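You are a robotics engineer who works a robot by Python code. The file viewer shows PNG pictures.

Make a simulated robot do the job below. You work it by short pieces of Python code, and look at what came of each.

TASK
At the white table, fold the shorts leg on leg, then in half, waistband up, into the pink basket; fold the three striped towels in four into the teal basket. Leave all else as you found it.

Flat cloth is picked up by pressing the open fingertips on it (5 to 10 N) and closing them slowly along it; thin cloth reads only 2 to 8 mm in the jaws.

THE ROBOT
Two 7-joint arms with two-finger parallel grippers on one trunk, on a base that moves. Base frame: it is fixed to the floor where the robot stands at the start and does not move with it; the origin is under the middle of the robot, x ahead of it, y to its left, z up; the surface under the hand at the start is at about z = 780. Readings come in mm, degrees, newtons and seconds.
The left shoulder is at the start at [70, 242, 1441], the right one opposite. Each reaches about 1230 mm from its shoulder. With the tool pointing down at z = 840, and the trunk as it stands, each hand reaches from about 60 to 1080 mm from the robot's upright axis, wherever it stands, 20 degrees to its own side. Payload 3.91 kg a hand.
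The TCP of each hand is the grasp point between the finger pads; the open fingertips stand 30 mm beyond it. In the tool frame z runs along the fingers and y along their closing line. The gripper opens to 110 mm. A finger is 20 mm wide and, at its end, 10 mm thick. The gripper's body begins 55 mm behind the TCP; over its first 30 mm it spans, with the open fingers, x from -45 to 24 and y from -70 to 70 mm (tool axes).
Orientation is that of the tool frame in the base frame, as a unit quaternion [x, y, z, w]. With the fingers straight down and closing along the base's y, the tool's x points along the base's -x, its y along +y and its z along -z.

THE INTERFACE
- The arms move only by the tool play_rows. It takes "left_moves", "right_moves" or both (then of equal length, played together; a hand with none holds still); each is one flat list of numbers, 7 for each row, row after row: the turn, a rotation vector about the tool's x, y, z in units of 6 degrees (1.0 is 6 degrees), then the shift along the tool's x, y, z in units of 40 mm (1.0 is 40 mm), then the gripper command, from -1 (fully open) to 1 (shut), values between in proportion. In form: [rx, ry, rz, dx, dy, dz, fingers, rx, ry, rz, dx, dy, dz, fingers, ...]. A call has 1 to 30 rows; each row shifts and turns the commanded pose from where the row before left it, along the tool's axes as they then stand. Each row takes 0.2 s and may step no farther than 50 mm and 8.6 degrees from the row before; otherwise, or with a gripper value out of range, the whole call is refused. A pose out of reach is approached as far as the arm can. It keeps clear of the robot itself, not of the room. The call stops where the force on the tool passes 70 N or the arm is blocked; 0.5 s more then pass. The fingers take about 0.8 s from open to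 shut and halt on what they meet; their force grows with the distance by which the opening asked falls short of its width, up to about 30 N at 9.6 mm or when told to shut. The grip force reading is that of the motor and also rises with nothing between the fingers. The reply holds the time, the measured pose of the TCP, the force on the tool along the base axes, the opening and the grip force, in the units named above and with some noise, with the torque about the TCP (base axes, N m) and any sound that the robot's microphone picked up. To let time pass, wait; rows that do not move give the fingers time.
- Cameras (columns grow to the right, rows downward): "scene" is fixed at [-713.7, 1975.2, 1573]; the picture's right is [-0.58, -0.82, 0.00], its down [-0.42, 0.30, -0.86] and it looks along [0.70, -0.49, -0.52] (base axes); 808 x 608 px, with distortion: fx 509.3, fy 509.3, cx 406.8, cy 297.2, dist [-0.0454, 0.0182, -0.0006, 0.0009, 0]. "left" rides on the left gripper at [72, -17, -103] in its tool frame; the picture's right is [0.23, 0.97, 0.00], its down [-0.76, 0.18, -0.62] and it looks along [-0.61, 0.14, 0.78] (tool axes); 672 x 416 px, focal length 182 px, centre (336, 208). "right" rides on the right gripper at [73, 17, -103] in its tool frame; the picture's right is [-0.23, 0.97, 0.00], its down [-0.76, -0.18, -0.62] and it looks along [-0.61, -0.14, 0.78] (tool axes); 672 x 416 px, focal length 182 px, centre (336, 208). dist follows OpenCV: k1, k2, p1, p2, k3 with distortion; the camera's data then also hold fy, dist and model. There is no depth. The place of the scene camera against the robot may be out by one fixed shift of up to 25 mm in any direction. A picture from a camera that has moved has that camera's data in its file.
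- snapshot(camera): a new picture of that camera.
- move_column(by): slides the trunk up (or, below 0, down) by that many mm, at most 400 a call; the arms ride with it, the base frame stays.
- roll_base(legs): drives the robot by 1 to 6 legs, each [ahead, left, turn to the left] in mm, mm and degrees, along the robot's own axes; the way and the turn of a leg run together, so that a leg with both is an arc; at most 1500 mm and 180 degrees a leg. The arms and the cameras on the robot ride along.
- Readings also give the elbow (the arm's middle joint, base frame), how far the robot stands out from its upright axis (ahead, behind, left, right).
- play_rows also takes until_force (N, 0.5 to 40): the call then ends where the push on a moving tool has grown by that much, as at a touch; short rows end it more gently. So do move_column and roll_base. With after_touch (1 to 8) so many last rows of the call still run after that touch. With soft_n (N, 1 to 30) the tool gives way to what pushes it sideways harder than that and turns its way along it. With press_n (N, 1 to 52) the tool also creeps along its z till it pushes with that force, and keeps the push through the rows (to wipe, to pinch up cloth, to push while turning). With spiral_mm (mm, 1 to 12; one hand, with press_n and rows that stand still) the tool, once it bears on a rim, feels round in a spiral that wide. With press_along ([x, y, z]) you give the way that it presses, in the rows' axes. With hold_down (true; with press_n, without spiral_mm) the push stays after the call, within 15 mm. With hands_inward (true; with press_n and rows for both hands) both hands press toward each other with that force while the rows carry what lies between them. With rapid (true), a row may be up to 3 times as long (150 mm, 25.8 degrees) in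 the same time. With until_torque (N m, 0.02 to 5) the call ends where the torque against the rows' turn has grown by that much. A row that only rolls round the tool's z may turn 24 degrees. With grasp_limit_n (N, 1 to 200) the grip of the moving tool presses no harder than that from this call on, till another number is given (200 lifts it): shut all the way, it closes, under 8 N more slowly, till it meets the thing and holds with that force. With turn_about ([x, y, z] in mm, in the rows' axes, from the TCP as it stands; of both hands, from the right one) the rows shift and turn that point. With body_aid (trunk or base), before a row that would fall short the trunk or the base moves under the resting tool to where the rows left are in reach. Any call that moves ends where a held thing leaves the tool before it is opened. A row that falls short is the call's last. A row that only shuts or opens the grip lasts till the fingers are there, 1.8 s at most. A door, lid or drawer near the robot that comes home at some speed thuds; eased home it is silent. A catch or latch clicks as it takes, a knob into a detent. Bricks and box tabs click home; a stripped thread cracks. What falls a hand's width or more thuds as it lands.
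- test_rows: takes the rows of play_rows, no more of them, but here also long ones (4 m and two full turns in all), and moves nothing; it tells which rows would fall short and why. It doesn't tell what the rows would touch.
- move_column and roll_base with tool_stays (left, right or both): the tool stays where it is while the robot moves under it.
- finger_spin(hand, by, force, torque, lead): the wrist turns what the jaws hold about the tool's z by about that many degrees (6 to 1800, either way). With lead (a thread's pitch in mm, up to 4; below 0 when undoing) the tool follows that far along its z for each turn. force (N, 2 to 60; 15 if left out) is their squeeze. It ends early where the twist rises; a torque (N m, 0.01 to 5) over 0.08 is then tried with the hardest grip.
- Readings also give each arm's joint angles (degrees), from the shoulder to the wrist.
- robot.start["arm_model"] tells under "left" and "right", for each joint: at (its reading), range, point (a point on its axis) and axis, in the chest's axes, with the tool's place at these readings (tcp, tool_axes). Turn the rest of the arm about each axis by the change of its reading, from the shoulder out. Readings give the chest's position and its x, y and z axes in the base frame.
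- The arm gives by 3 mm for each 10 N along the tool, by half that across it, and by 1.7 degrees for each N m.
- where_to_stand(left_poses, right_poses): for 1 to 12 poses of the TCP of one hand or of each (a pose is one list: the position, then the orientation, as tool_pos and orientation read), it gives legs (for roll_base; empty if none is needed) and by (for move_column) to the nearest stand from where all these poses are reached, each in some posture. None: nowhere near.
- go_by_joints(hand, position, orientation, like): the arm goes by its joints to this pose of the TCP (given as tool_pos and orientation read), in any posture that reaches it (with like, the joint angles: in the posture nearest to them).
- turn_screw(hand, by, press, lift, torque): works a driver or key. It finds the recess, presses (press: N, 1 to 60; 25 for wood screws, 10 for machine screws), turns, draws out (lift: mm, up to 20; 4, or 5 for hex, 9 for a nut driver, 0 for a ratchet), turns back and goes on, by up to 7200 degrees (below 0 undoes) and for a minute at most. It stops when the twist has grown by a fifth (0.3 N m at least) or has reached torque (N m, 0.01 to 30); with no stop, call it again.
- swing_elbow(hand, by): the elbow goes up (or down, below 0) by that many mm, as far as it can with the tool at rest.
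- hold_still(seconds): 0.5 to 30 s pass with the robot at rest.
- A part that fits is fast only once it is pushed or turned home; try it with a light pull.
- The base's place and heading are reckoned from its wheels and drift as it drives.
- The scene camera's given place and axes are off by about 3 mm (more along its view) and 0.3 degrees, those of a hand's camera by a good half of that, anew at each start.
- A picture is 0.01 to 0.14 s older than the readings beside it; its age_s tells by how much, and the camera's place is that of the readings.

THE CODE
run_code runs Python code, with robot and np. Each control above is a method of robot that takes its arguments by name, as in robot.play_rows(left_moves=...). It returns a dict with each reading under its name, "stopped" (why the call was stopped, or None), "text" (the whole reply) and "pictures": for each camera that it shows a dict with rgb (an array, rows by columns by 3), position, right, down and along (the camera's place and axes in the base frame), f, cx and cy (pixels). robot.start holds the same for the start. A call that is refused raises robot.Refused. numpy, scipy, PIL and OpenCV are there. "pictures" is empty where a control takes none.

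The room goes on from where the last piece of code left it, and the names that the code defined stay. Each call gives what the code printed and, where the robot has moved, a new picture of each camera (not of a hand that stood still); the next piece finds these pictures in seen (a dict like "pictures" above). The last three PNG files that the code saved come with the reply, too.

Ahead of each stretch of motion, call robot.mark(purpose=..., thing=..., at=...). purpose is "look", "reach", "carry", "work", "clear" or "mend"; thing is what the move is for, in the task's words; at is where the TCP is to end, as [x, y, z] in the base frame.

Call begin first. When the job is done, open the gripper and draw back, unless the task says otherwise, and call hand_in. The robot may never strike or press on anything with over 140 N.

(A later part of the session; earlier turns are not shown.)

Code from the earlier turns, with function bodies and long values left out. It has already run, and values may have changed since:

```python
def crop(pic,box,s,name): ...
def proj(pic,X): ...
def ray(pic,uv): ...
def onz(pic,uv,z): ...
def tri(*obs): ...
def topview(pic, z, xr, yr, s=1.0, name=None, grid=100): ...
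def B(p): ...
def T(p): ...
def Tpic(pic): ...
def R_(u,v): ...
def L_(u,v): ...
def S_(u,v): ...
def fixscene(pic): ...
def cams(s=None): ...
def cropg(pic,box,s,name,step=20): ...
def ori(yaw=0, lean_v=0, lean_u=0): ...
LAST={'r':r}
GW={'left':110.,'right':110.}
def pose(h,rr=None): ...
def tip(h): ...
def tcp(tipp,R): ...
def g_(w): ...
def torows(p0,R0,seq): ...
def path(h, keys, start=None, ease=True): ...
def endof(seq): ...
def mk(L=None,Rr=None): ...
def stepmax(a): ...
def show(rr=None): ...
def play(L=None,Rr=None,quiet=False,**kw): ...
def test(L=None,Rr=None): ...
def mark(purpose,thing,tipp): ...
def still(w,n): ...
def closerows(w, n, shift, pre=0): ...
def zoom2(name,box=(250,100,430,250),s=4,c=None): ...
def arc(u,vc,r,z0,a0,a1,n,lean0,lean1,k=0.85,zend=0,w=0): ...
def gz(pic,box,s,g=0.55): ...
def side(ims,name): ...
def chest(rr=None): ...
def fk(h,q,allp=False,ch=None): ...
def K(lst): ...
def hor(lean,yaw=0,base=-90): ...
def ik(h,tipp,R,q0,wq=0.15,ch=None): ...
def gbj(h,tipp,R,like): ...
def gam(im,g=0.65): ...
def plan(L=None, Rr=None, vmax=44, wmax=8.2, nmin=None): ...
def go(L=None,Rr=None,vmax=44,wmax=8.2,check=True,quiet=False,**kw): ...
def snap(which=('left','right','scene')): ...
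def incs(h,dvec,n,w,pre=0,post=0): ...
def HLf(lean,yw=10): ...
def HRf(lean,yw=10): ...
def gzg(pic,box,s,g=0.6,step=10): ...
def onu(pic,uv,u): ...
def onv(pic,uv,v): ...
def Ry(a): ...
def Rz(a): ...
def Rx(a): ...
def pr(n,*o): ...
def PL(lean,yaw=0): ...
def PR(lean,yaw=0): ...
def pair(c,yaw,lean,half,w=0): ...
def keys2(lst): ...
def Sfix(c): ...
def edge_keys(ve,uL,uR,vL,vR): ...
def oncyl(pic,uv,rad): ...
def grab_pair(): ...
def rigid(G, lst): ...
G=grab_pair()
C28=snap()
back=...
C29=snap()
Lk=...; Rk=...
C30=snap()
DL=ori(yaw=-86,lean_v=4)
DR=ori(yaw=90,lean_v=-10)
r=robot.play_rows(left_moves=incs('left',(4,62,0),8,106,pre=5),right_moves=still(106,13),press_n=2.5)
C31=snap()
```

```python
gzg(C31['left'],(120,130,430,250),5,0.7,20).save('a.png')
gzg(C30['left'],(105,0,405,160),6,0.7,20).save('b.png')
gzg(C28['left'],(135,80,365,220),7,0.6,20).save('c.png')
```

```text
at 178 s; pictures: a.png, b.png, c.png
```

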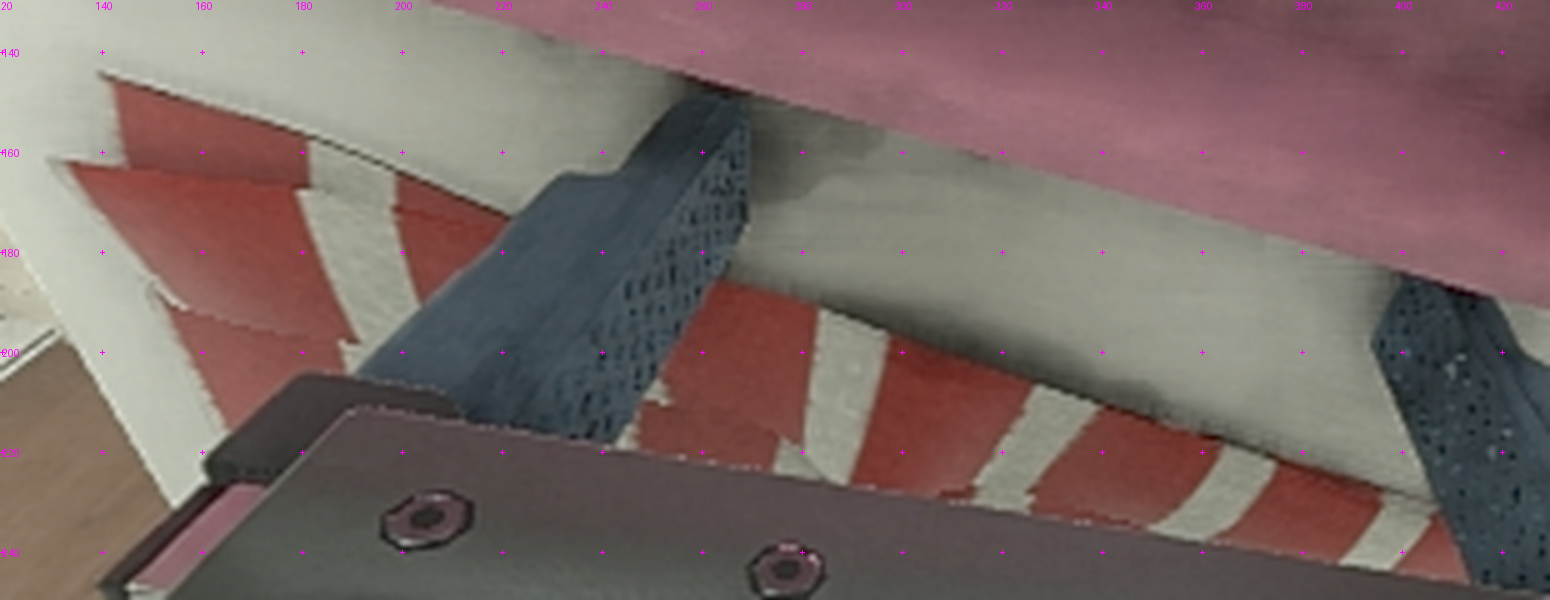

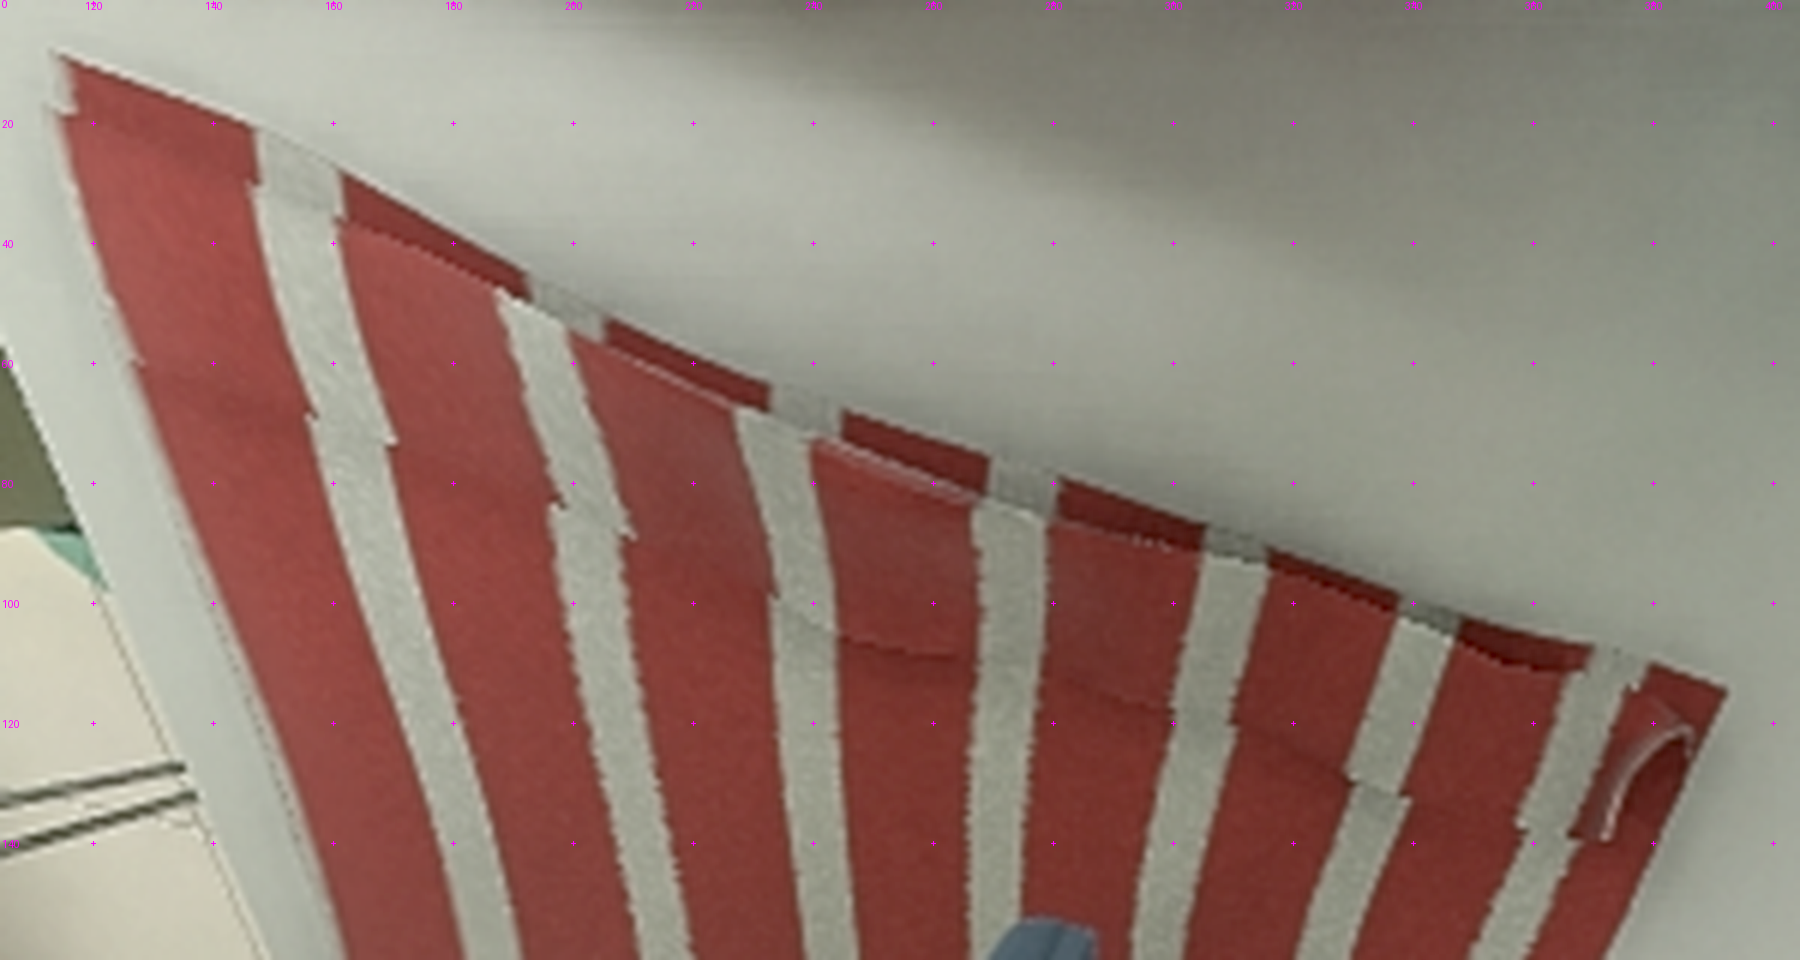

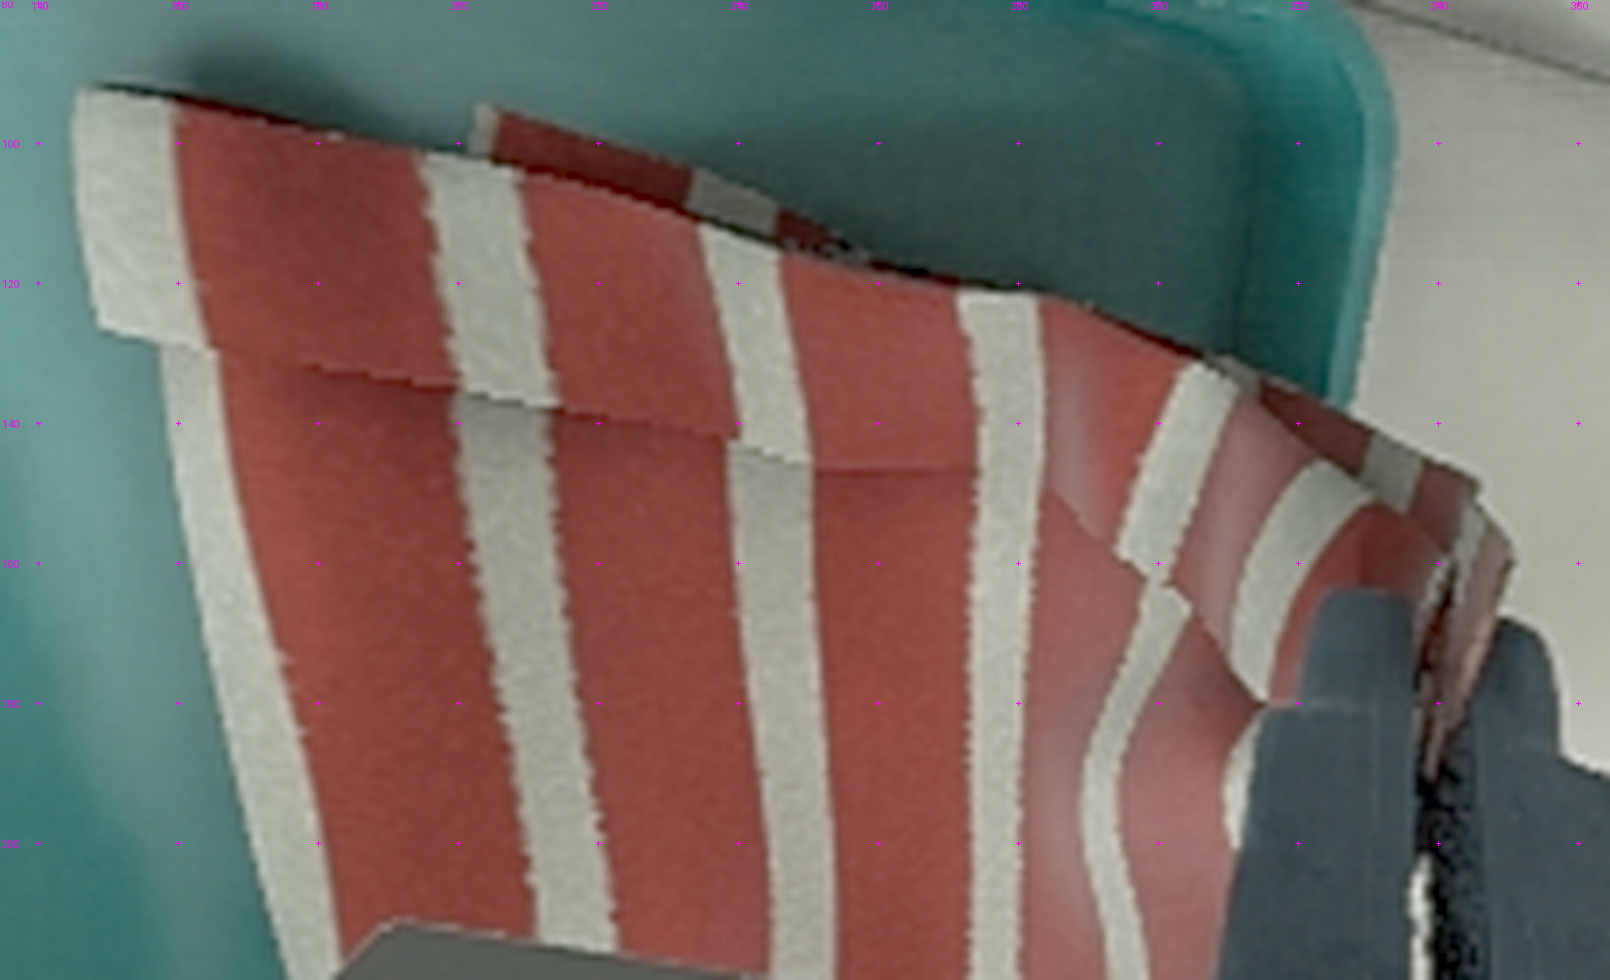

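```python
GW['left']=GW['right']=106
DL=ori(yaw=-93,lean_v=-2)
mark('mend','red striped towel',(784,446,783))
Lk=[(3,(786,492,800),ori(yaw=-88,lean_v=3),106),(7,(784,430,800),DL,106),(10,(784,419,786),DL,106)]
r=go(Lk,None)
r=robot.play_rows(left_moves=incs('left',(0,28,0),6,106,pre=4),right_moves=still(106,10),press_n=2.5);LAST['r']=r;show()
C32=snap()
gzg(C32['left'],(100,60,480,250),4,0.7,20).save('a.png')
```

```text
t 180.3 stopped: None
left tip [784.5 419.7 784.6] z [-0.    0.04 -1.  ] y [ 1.   -0.05 -0.  ] F [-0.3  0.2  0.5] w 105.4 gf 0.1 elbow [ 675.  871. 1178.] j [  58.   30. -101.  104.   54.  -75.  -11.]
right tip [782.1 324.7 783.8] z [-0.    0.17 -0.99] y [-1.  0.  0.] F [-0.3  0.5  1.9] w 106.1 gf 0.1 elbow [ 717. -131. 1276.] j [  71.   35. -119.  108.   59.  -50.   -3.]
["left joints allow a turn about the tool's z of: [180.0, -250.0]", 'trunk travel left (down, up): [-887.0, 53.0]']
t 182.7 stopped: None
left tip [784.8 447.8 782.6] z [-0.    0.04 -1.  ] y [ 1.   -0.05 -0.  ] F [-0.3 -1.5  2.1] w 105.7 gf 0.1 elbow [ 664.  895. 1183.] j [  58.   32. -101.  105.   54.  -74.  -13.]
right tip [781.8 325.1 783.6] z [-0.    0.17 -0.99] y [-1.  0.  0.] F [0.3 0.3 3.3] w 106.1 gf 0.1 elbow [ 717. -130. 1275.] j [  71.   35. -119.  108.   59.  -50.   -3.]
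["left joints allow a turn about the tool's z of: [180.0, -250.0]", "right joints allow a turn about the tool's z of: [250.0, -180.0]", 'trunk travel left (down, up): [-887.0, 53.0]']
at 183 s; pictures: scene, left, a.png
```

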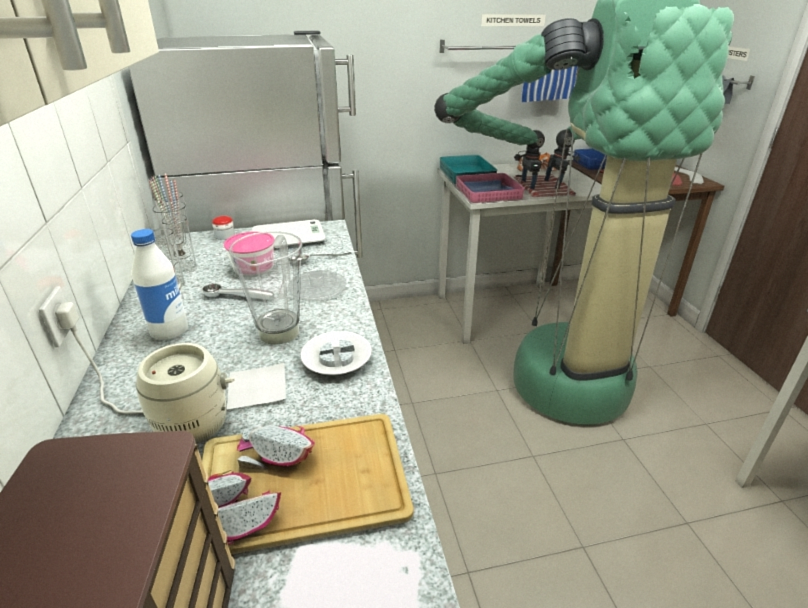

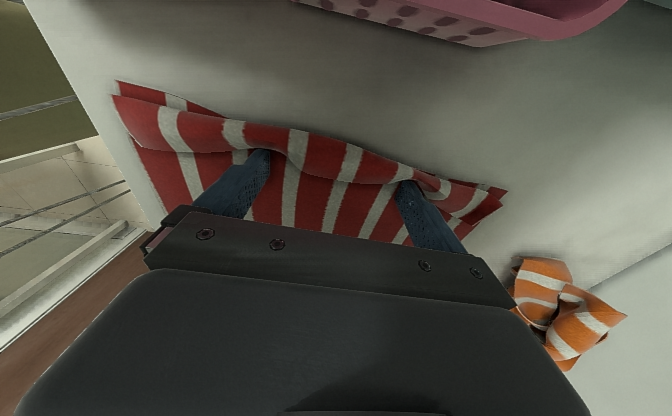

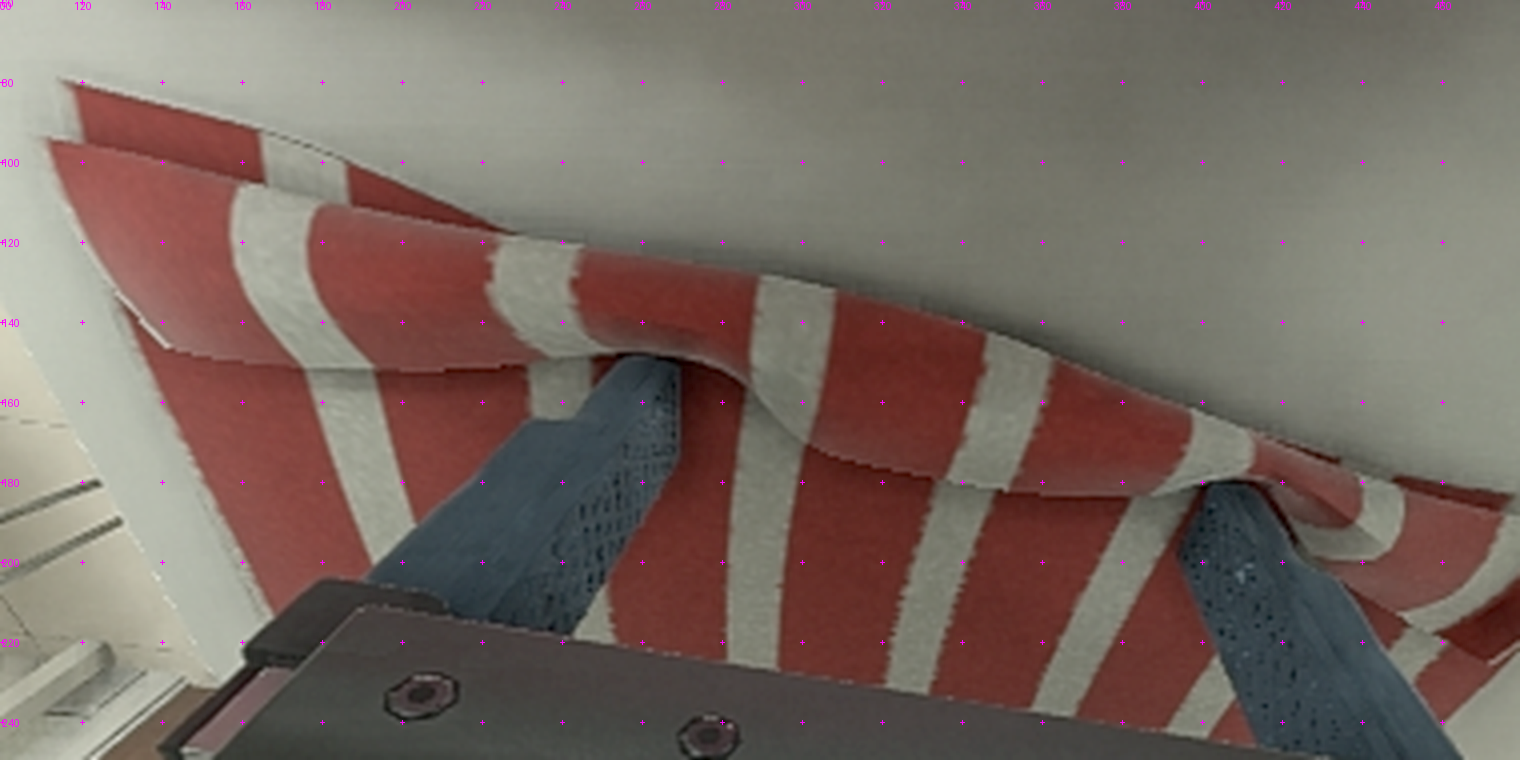

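```python
mark('mend','red striped towel',(785,505,794))
r=go([(3,(785,456,792),DL,106),(6,(785,472,799),DL,106),(10,(785,503,794),DL,106)],None)
C33=snap()
gzg(C33['left'],(100,100,480,250),4,0.7,20).save('a.png')
gz(C33['scene'],(490,140,600,210),10,0.8).save('b.png')
```

```text
t 185.0 stopped: None
left tip [784.8 504.  793.4] z [-0.    0.04 -1.  ] y [ 1.   -0.05 -0.  ] F [-0.5  0.2 -0.4] w 105.4 gf 0.0 elbow [ 641.  941. 1202.] j [  58.   38. -100.  108.   54.  -73.  -16.]
right tip [781.9 325.2 783.6] z [ 0.    0.17 -0.99] y [-1.  0. -0.] F [ 0.4 -0.4  4. ] w 106.1 gf 0.1 elbow [ 717. -130. 1275.] j [  71.   35. -119.  108.   59.  -50.   -3.]
["left joints allow a turn about the tool's z of: [170.0, -260.0]", 'trunk travel left (down, up): [-888.0, 52.0]']
at 185 s; pictures: scene, left, a.png, b.png
```

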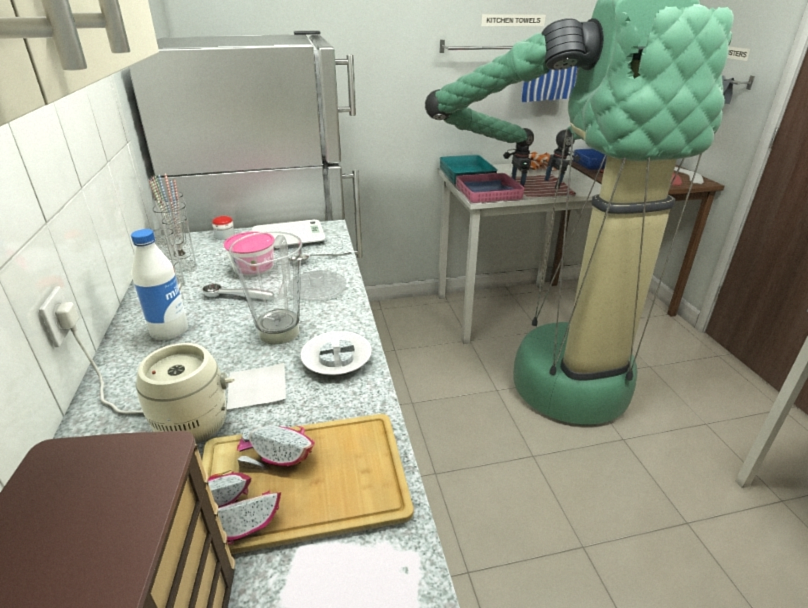

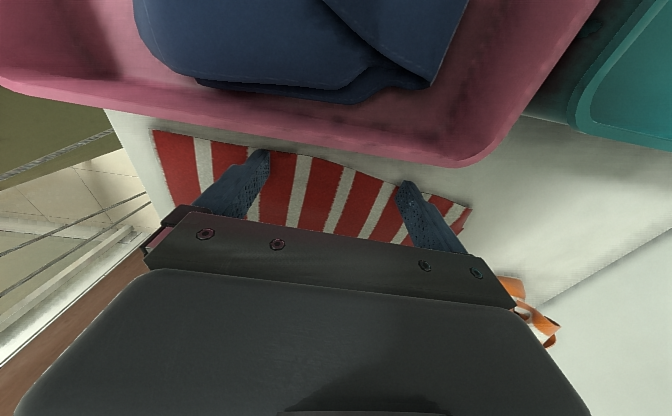

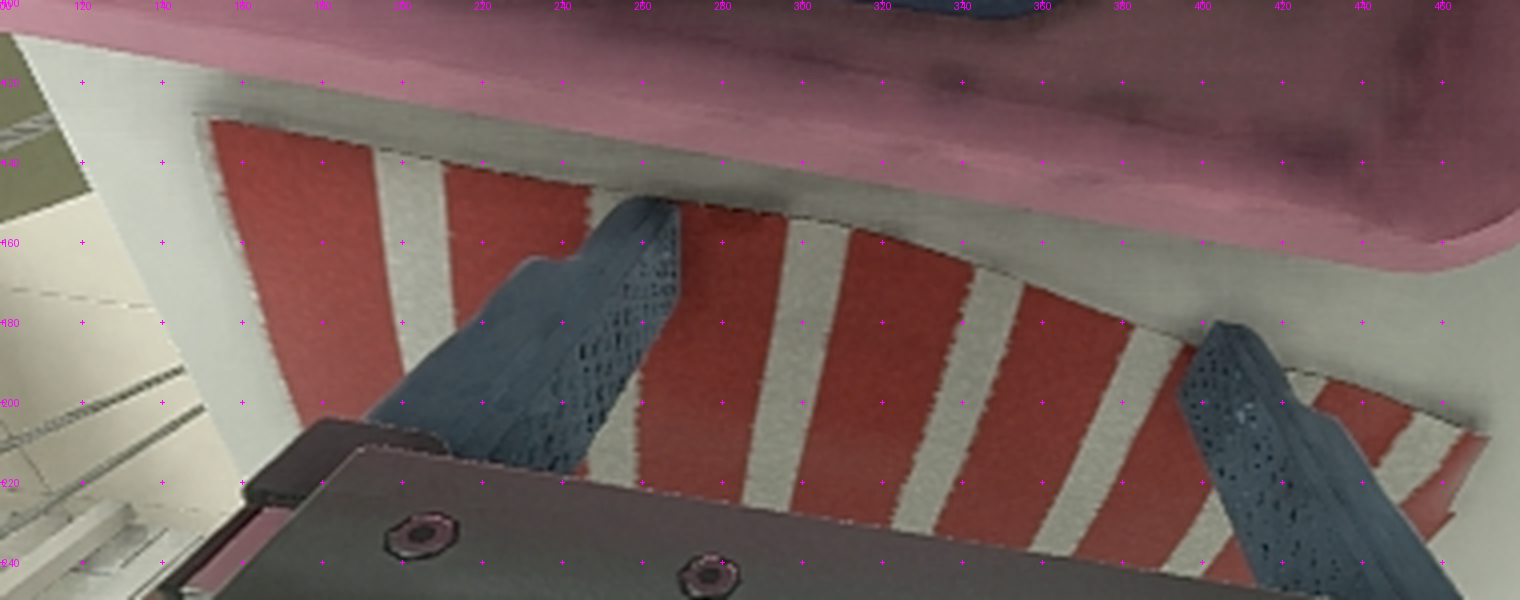

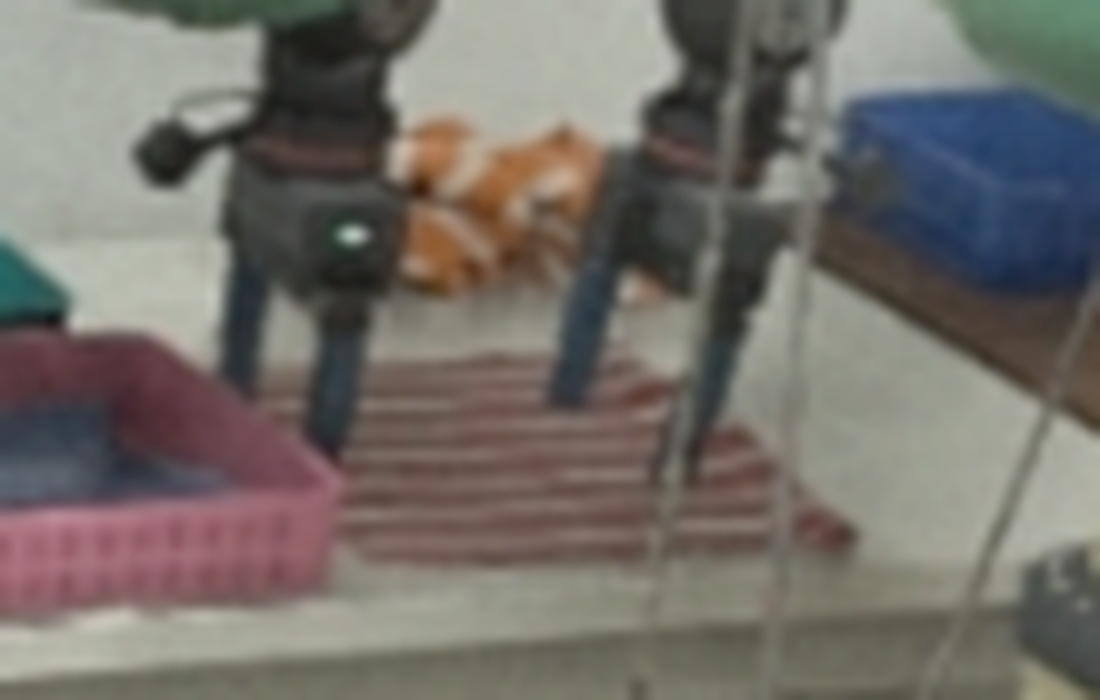

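```python
mark('mend','red striped towel',(782,268,788))
DRr=ori(yaw=86,lean_v=-8)
r=go([(4,(783,490,840),ori(yaw=-90,lean_v=6),100),(9,(770,450,860),ori(yaw=-90,lean_v=10),90)],[(2,(782,322,788),DRr,106),(9,(780,268,787.5),DRr,106)])
C34=snap()
side([topview(C34['left'],784,(580,950),(200,560),2.2,None,50),topview(C34['right'],786,(580,950),(200,540),2.2,None,50)],'a.png')
```

```text
t 187.3 stopped: None
left tip [769.8 450.1 860.5] z [-0.   -0.18 -0.98] y [ 1. -0. -0.] F [-0.3  0.2 -0.1] w 89.4 gf 0.1 elbow [ 634.  956. 1210.] j [ 58.  40. -96. 115.  58. -68. -12.]
right tip [779.9 267.3 786.4] z [ 0.    0.14 -0.99] y [-1.    0.06  0.01] F [-0.1  0.2  0.6] w 106.1 gf 0.1 elbow [ 693. -173. 1289.] j [  72.   40. -120.  110.   59.  -50.   -3.]
["left joints allow a turn about the tool's z of: [180.0, -250.0]", "right joints allow a turn about the tool's z of: [250.0, -180.0]", 'trunk travel left (down, up): [-888.0, 52.0]']
at 187 s; pictures: scene, right, left, a.png
```

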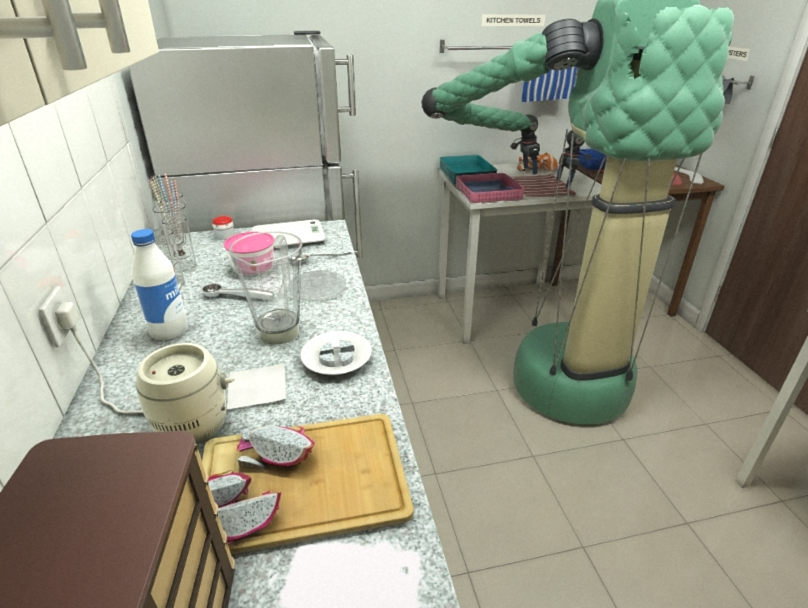

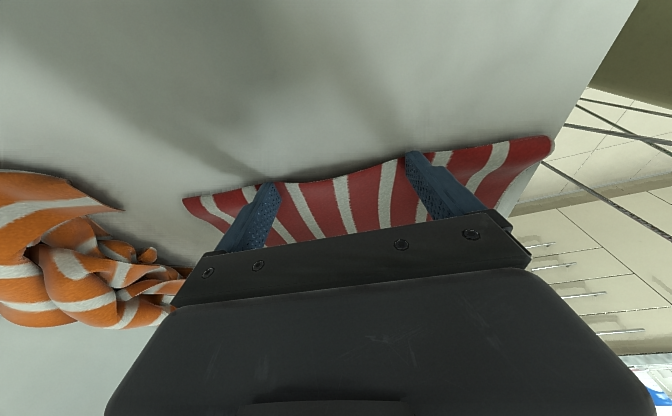

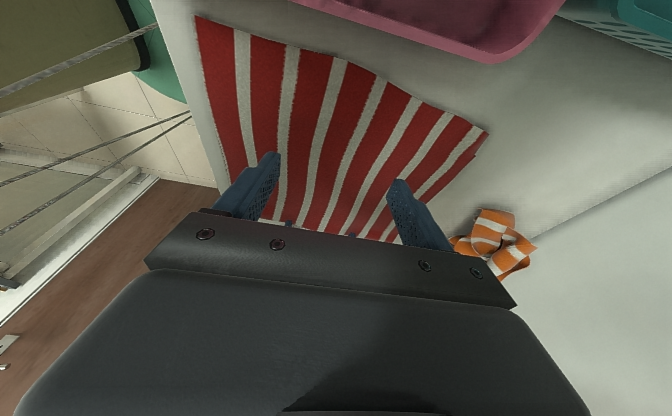

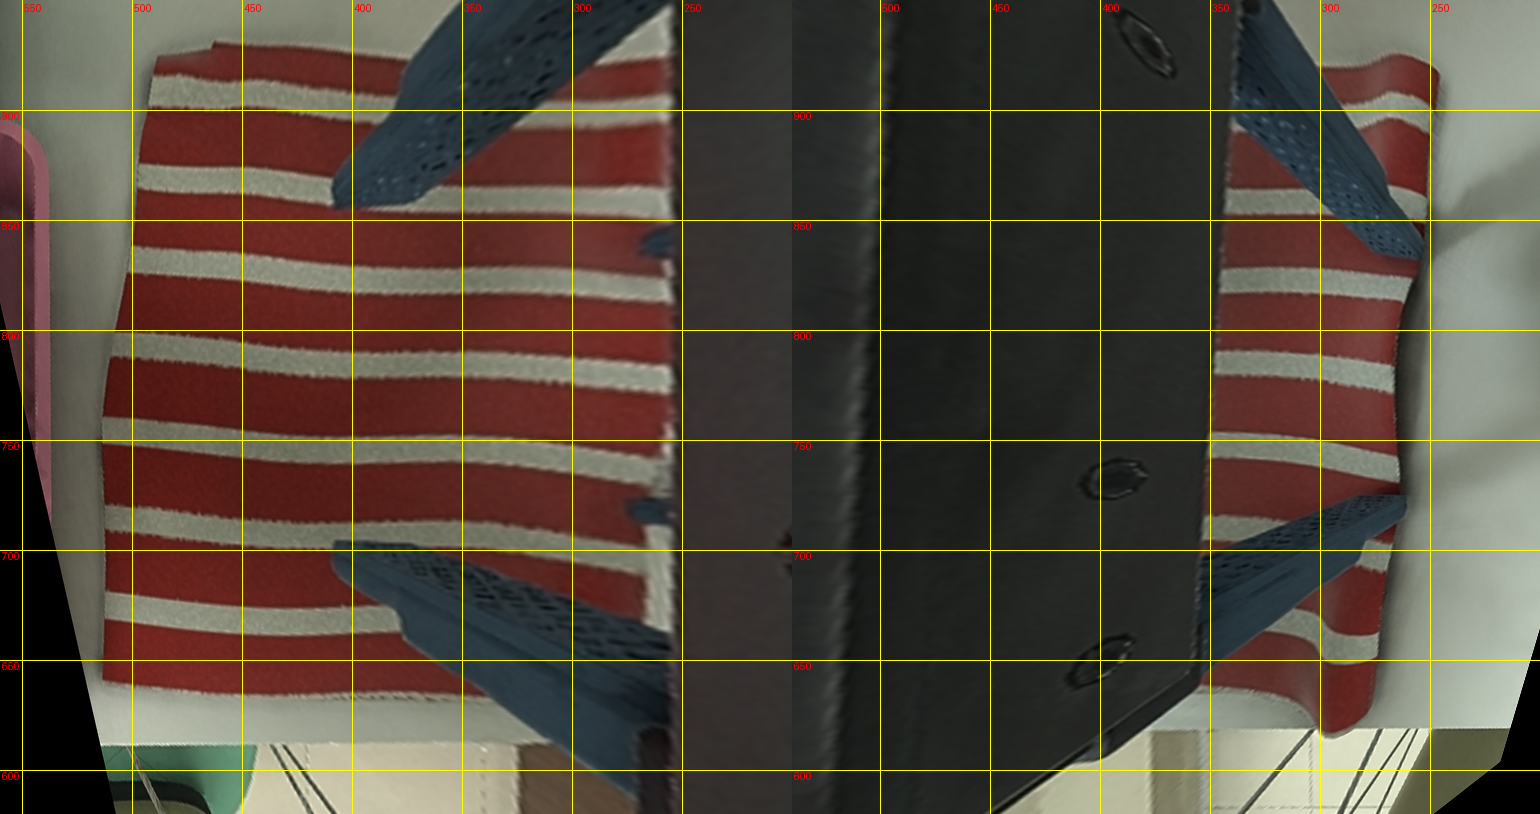

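```python
def drag(cL,cR,dvec,w=100,zs=788,n=None,lead=None,thing='red striped towel',lean=10,f=3.0):
    DL=ori(yaw=-90,lean_v=lean);DR=ori(yaw=90,lean_v=-lean)
    mark('reach',thing,((cL[0]+cR[0])/2,(cL[1]+cR[1])/2,zs))
    Lk=(lead[0] if lead else []);Rk=(lead[1] if lead else []);t0=Lk[-1][0] if Lk else 0
    go(Lk+[(t0+4,(cL[0],cL[1],zs),DL,w)],Rk+[(t0+4,(cR[0],cR[1],zs),DR,w)],quiet=True)
    n=n or int(np.linalg.norm(dvec)/14+4)
    mark('work',thing,((cL[0]+cR[0])/2+dvec[0],(cL[1]+cR[1])/2+dvec[1],zs))
    rr=robot.play_rows(left_moves=incs('left',dvec,n,w,pre=4),right_moves=incs('right',dvec,n,w,pre=4),press_n=f);LAST['r']=rr;show()
DL=ori(yaw=-90,lean_v=10);DR=ori(yaw=90,lean_v=-10)
drag((738,455),(738,312),(-56,-40,0),lead=([(6,(742,455,815),DL,100)],[(3,(775,275,812),DR,104),(6,(744,308,812),DR,100)]))
C35=snap()
side([topview(C35['left'],784,(540,900),(180,520),2.2,None,50),topview(C35['right'],786,(540,900),(180,520),2.2,None,50)],'a.png')
def to_edge(vL,vR,zL,zR,lean,ywL=-10,ywR=10,w=70):
    pl,prr=tip('left'),tip('right')
    Lk=[(3,pl+[-8,0,30],Ry(-8)*pose('left')[1],GW['left']),(10,(570,vL-ywL*0.7,822),PL(52,ywL),w),(16,(556,vL-ywL*0.7,zL),PL(lean,ywL),w)]
    Rk=[(3,prr+[-8,0,30],Ry(-8)*pose('right')[1],GW['right']),(10,(570,vR-ywR*0.7,822),PR(52,ywR),w),(16,(556,vR-ywR*0.7,zR),PR(lean,ywR),w)]
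    return go(Lk,Rk)
mark('reach','red striped towel',(600,345,775))
r=to_edge(427,262,772,772,92)
C36=snap()
side([gzg(C36['left'],(260,70,400,240),6,0.8),gzg(C36['right'],(270,70,410,240),6,0.8)],'b.png')
```

```text
t 192.7 stopped: None
left tip [681.9 413.7 784.1] z [ 0.   -0.18 -0.98] y [1.   0.01 0.  ] F [-0.3  0.7  3.4] w 99.6 gf 0.0 elbow [ 610.  929. 1147.] j [ 50.  37. -99. 115.  46. -66.  -4.]
right tip [682.2 273.4 783.7] z [-0.    0.17 -0.98] y [-1.  0.  0.] F [0.7 0.7 4.5] w 98.3 gf 0.3 elbow [ 664. -193. 1262.] j [  67.   43. -120.  118.   48.  -52.    3.]
["left joints allow a turn about the tool's z of: [200.0, -240.0]", "right joints allow a turn about the tool's z of: [250.0, -190.0]", 'trunk travel left (down, up): [-888.0, 52.0]']
t 197.2 stopped: None
left tip [556.3 434.  770.5] z [ 0.98 -0.18  0.04] y [-0.04  0.01  1.  ] F [-1.1  0.4  0. ] w 70.7 gf 0.2 elbow [ 448.  896. 1006.] j [  25.   33. -115.  104.  -79.  -96.   25.]
right tip [555.4 254.8 770.6] z [0.98 0.17 0.03] y [ 0.03  0.01 -1.  ] F [ 0.2 -0.6  0.7] w 71.1 gf 0.1 elbow [ 460. -179. 1045.] j [  26.   40. -118.  106.  -80.  -98.   30.]
["left joints allow a turn about the tool's z of: [200.0, -140.0]", "right joints allow a turn about the tool's z of: [140.0, -200.0]", 'trunk travel left (down, up): [-888.0, 52.0]']
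at 197 s; pictures: scene, right, left, a.png, b.png
```

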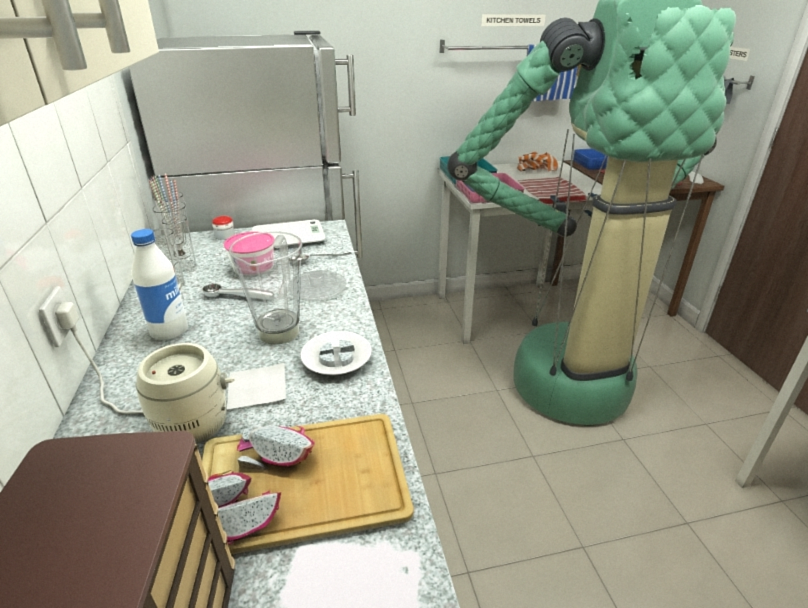

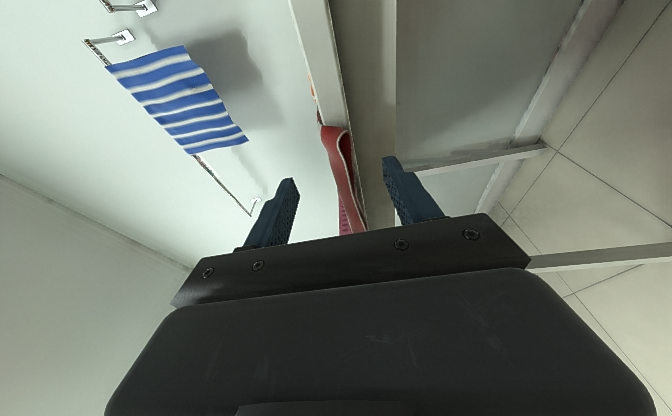

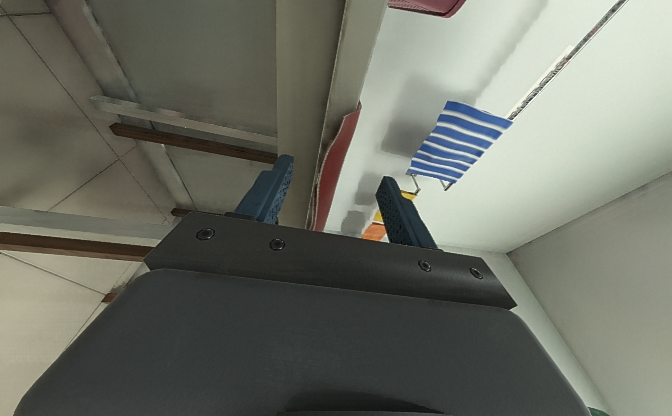

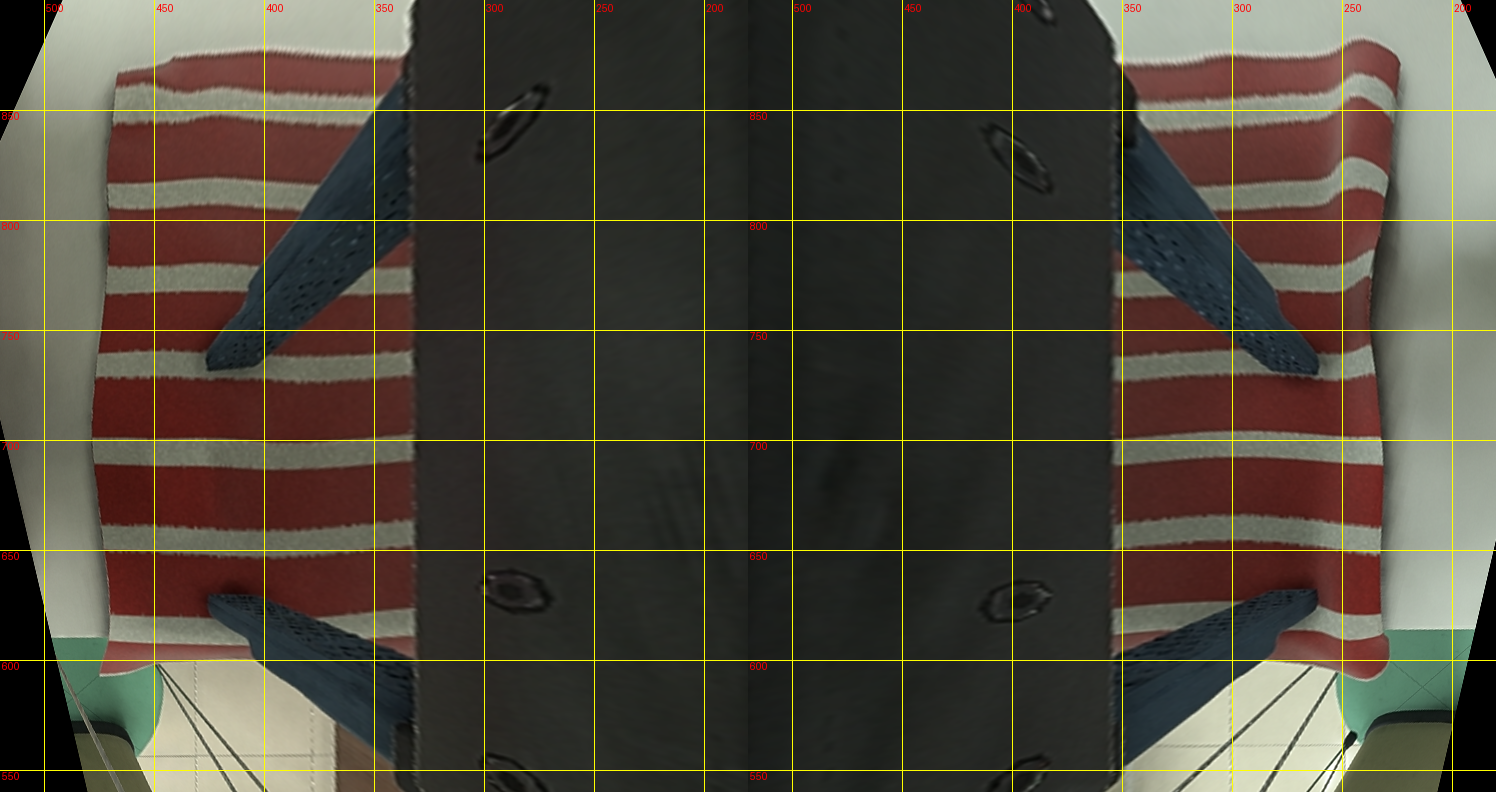

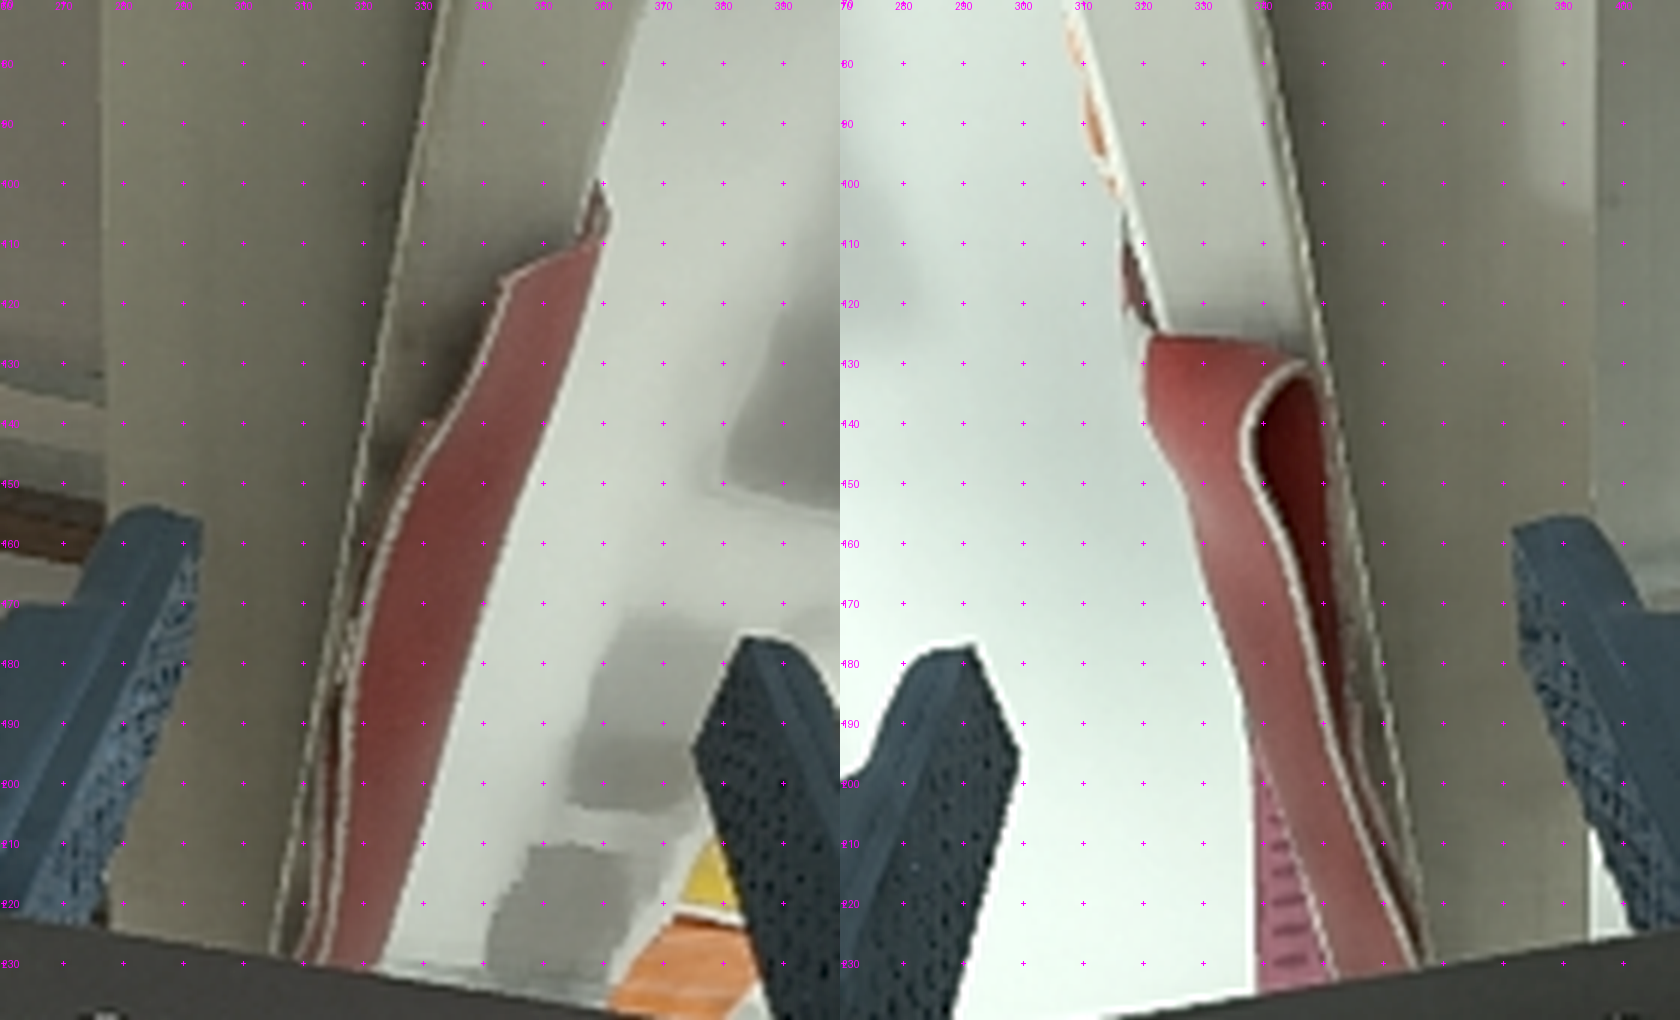

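```python
mark('reach','red striped towel',(602,343,783))
def scoop(vL,vR,u1,u2,z1,lean,ywL=-10,ywR=10,w=56,z2=783):
    def ks(v,Pf,yw): return [(5,(u1,v,z1),Pf(lean,yw),w),(8,(u1,v,(z1+z2)/2+1),Pf(lean,yw),26),(10,(u2,v,z2),Pf(lean,yw),0),(12,(u2,v,z2),Pf(lean,yw),0)]
    return go(ks(vL,PL,ywL),ks(vR,PR,ywR))
r=scoop(428,259,603,602,773,92)
C37=snap(('left','right'))
side([gz(C37['left'],(280,90,400,220),6,0.8),gz(C37['right'],(270,90,390,220),6,0.8)],'b.png')
def foldover(G,u0,u1,v0,dv,zend=800,pend=120):
    rr_=(u1-u0)/2;uc=(u0+u1)/2
    lst=[(4,(u0+5,v0,783+0.30*rr_),0,18,0),(8,(uc-0.55*rr_,v0+dv*.2,783+0.76*rr_),0,48,0),(12,(uc+0.04*rr_,v0+dv*.5,783+0.88*rr_),0,80,0),(16,(uc+0.66*rr_,v0+dv*.9,783+0.60*rr_),0,107,0),(20,(u1,v0+dv,zend),0,pend,0)]
    return go(*rigid(G,lst))
if 2.5<r['left_grip_width']<4.2 and 2.5<r['right_grip_width']<4.2:
    G=grab_pair();mark('work','red striped towel',(856,338,800))
    r=foldover(G,602,856,343.5,-5)
    C38=snap()
    side([topview(C38['left'],784,(680,930),(180,520),2.2,None,50),topview(C38['right'],784,(680,930),(180,520),2.2,None,50)],'a.png')
```

```text
t 199.7 stopped: None
left tip [601.9 428.2 783.2] z [ 0.98 -0.17  0.04] y [-0.04  0.    1.  ] F [-1.1  0.4  0. ] w 2.7 gf 30.0 elbow [ 469.  897. 1016.] j [  27.   33. -113.  105.  -77.  -93.   24.]
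right tip [602.  258.8 783. ] z [0.98 0.17 0.04] y [ 0.04  0.01 -1.  ] F [ 0.3 -0.7  0.9] w 2.7 gf 29.9 elbow [ 478. -181. 1056.] j [  29.   41. -116.  107.  -78.  -95.   30.]
["left joints allow a turn about the tool's z of: [200.0, -150.0]", "right joints allow a turn about the tool's z of: [140.0, -210.0]", 'trunk travel left (down, up): [-888.0, 52.0]']
t 204.8 stopped: None
left tip [857.3 423.6 799.1] z [-0.46 -0.17 -0.87] y [ 0.88  0.01 -0.47] F [-0.2  0.   0.3] w 2.7 gf 30.2 elbow [ 668.  849. 1149.] j [ 53.  27. -85.  83.  87. -82. -35.]
right tip [857.5 255.5 799. ] z [-0.46  0.17 -0.87] y [-0.89  0.    0.46] F [-0.3  0.3  0.8] w 2.7 gf 30.0 elbow [ 686. -144. 1226.] j [ 62.  37. -99.  87.  97. -73. -40.]
["left joints allow a turn about the tool's z of: [130.0, -210.0]", "right joints allow a turn about the tool's z of: [210.0, -130.0]", 'trunk travel left (down, up): [-888.0, 52.0]']
at 205 s; pictures: scene, right, left, b.png, a.png
```

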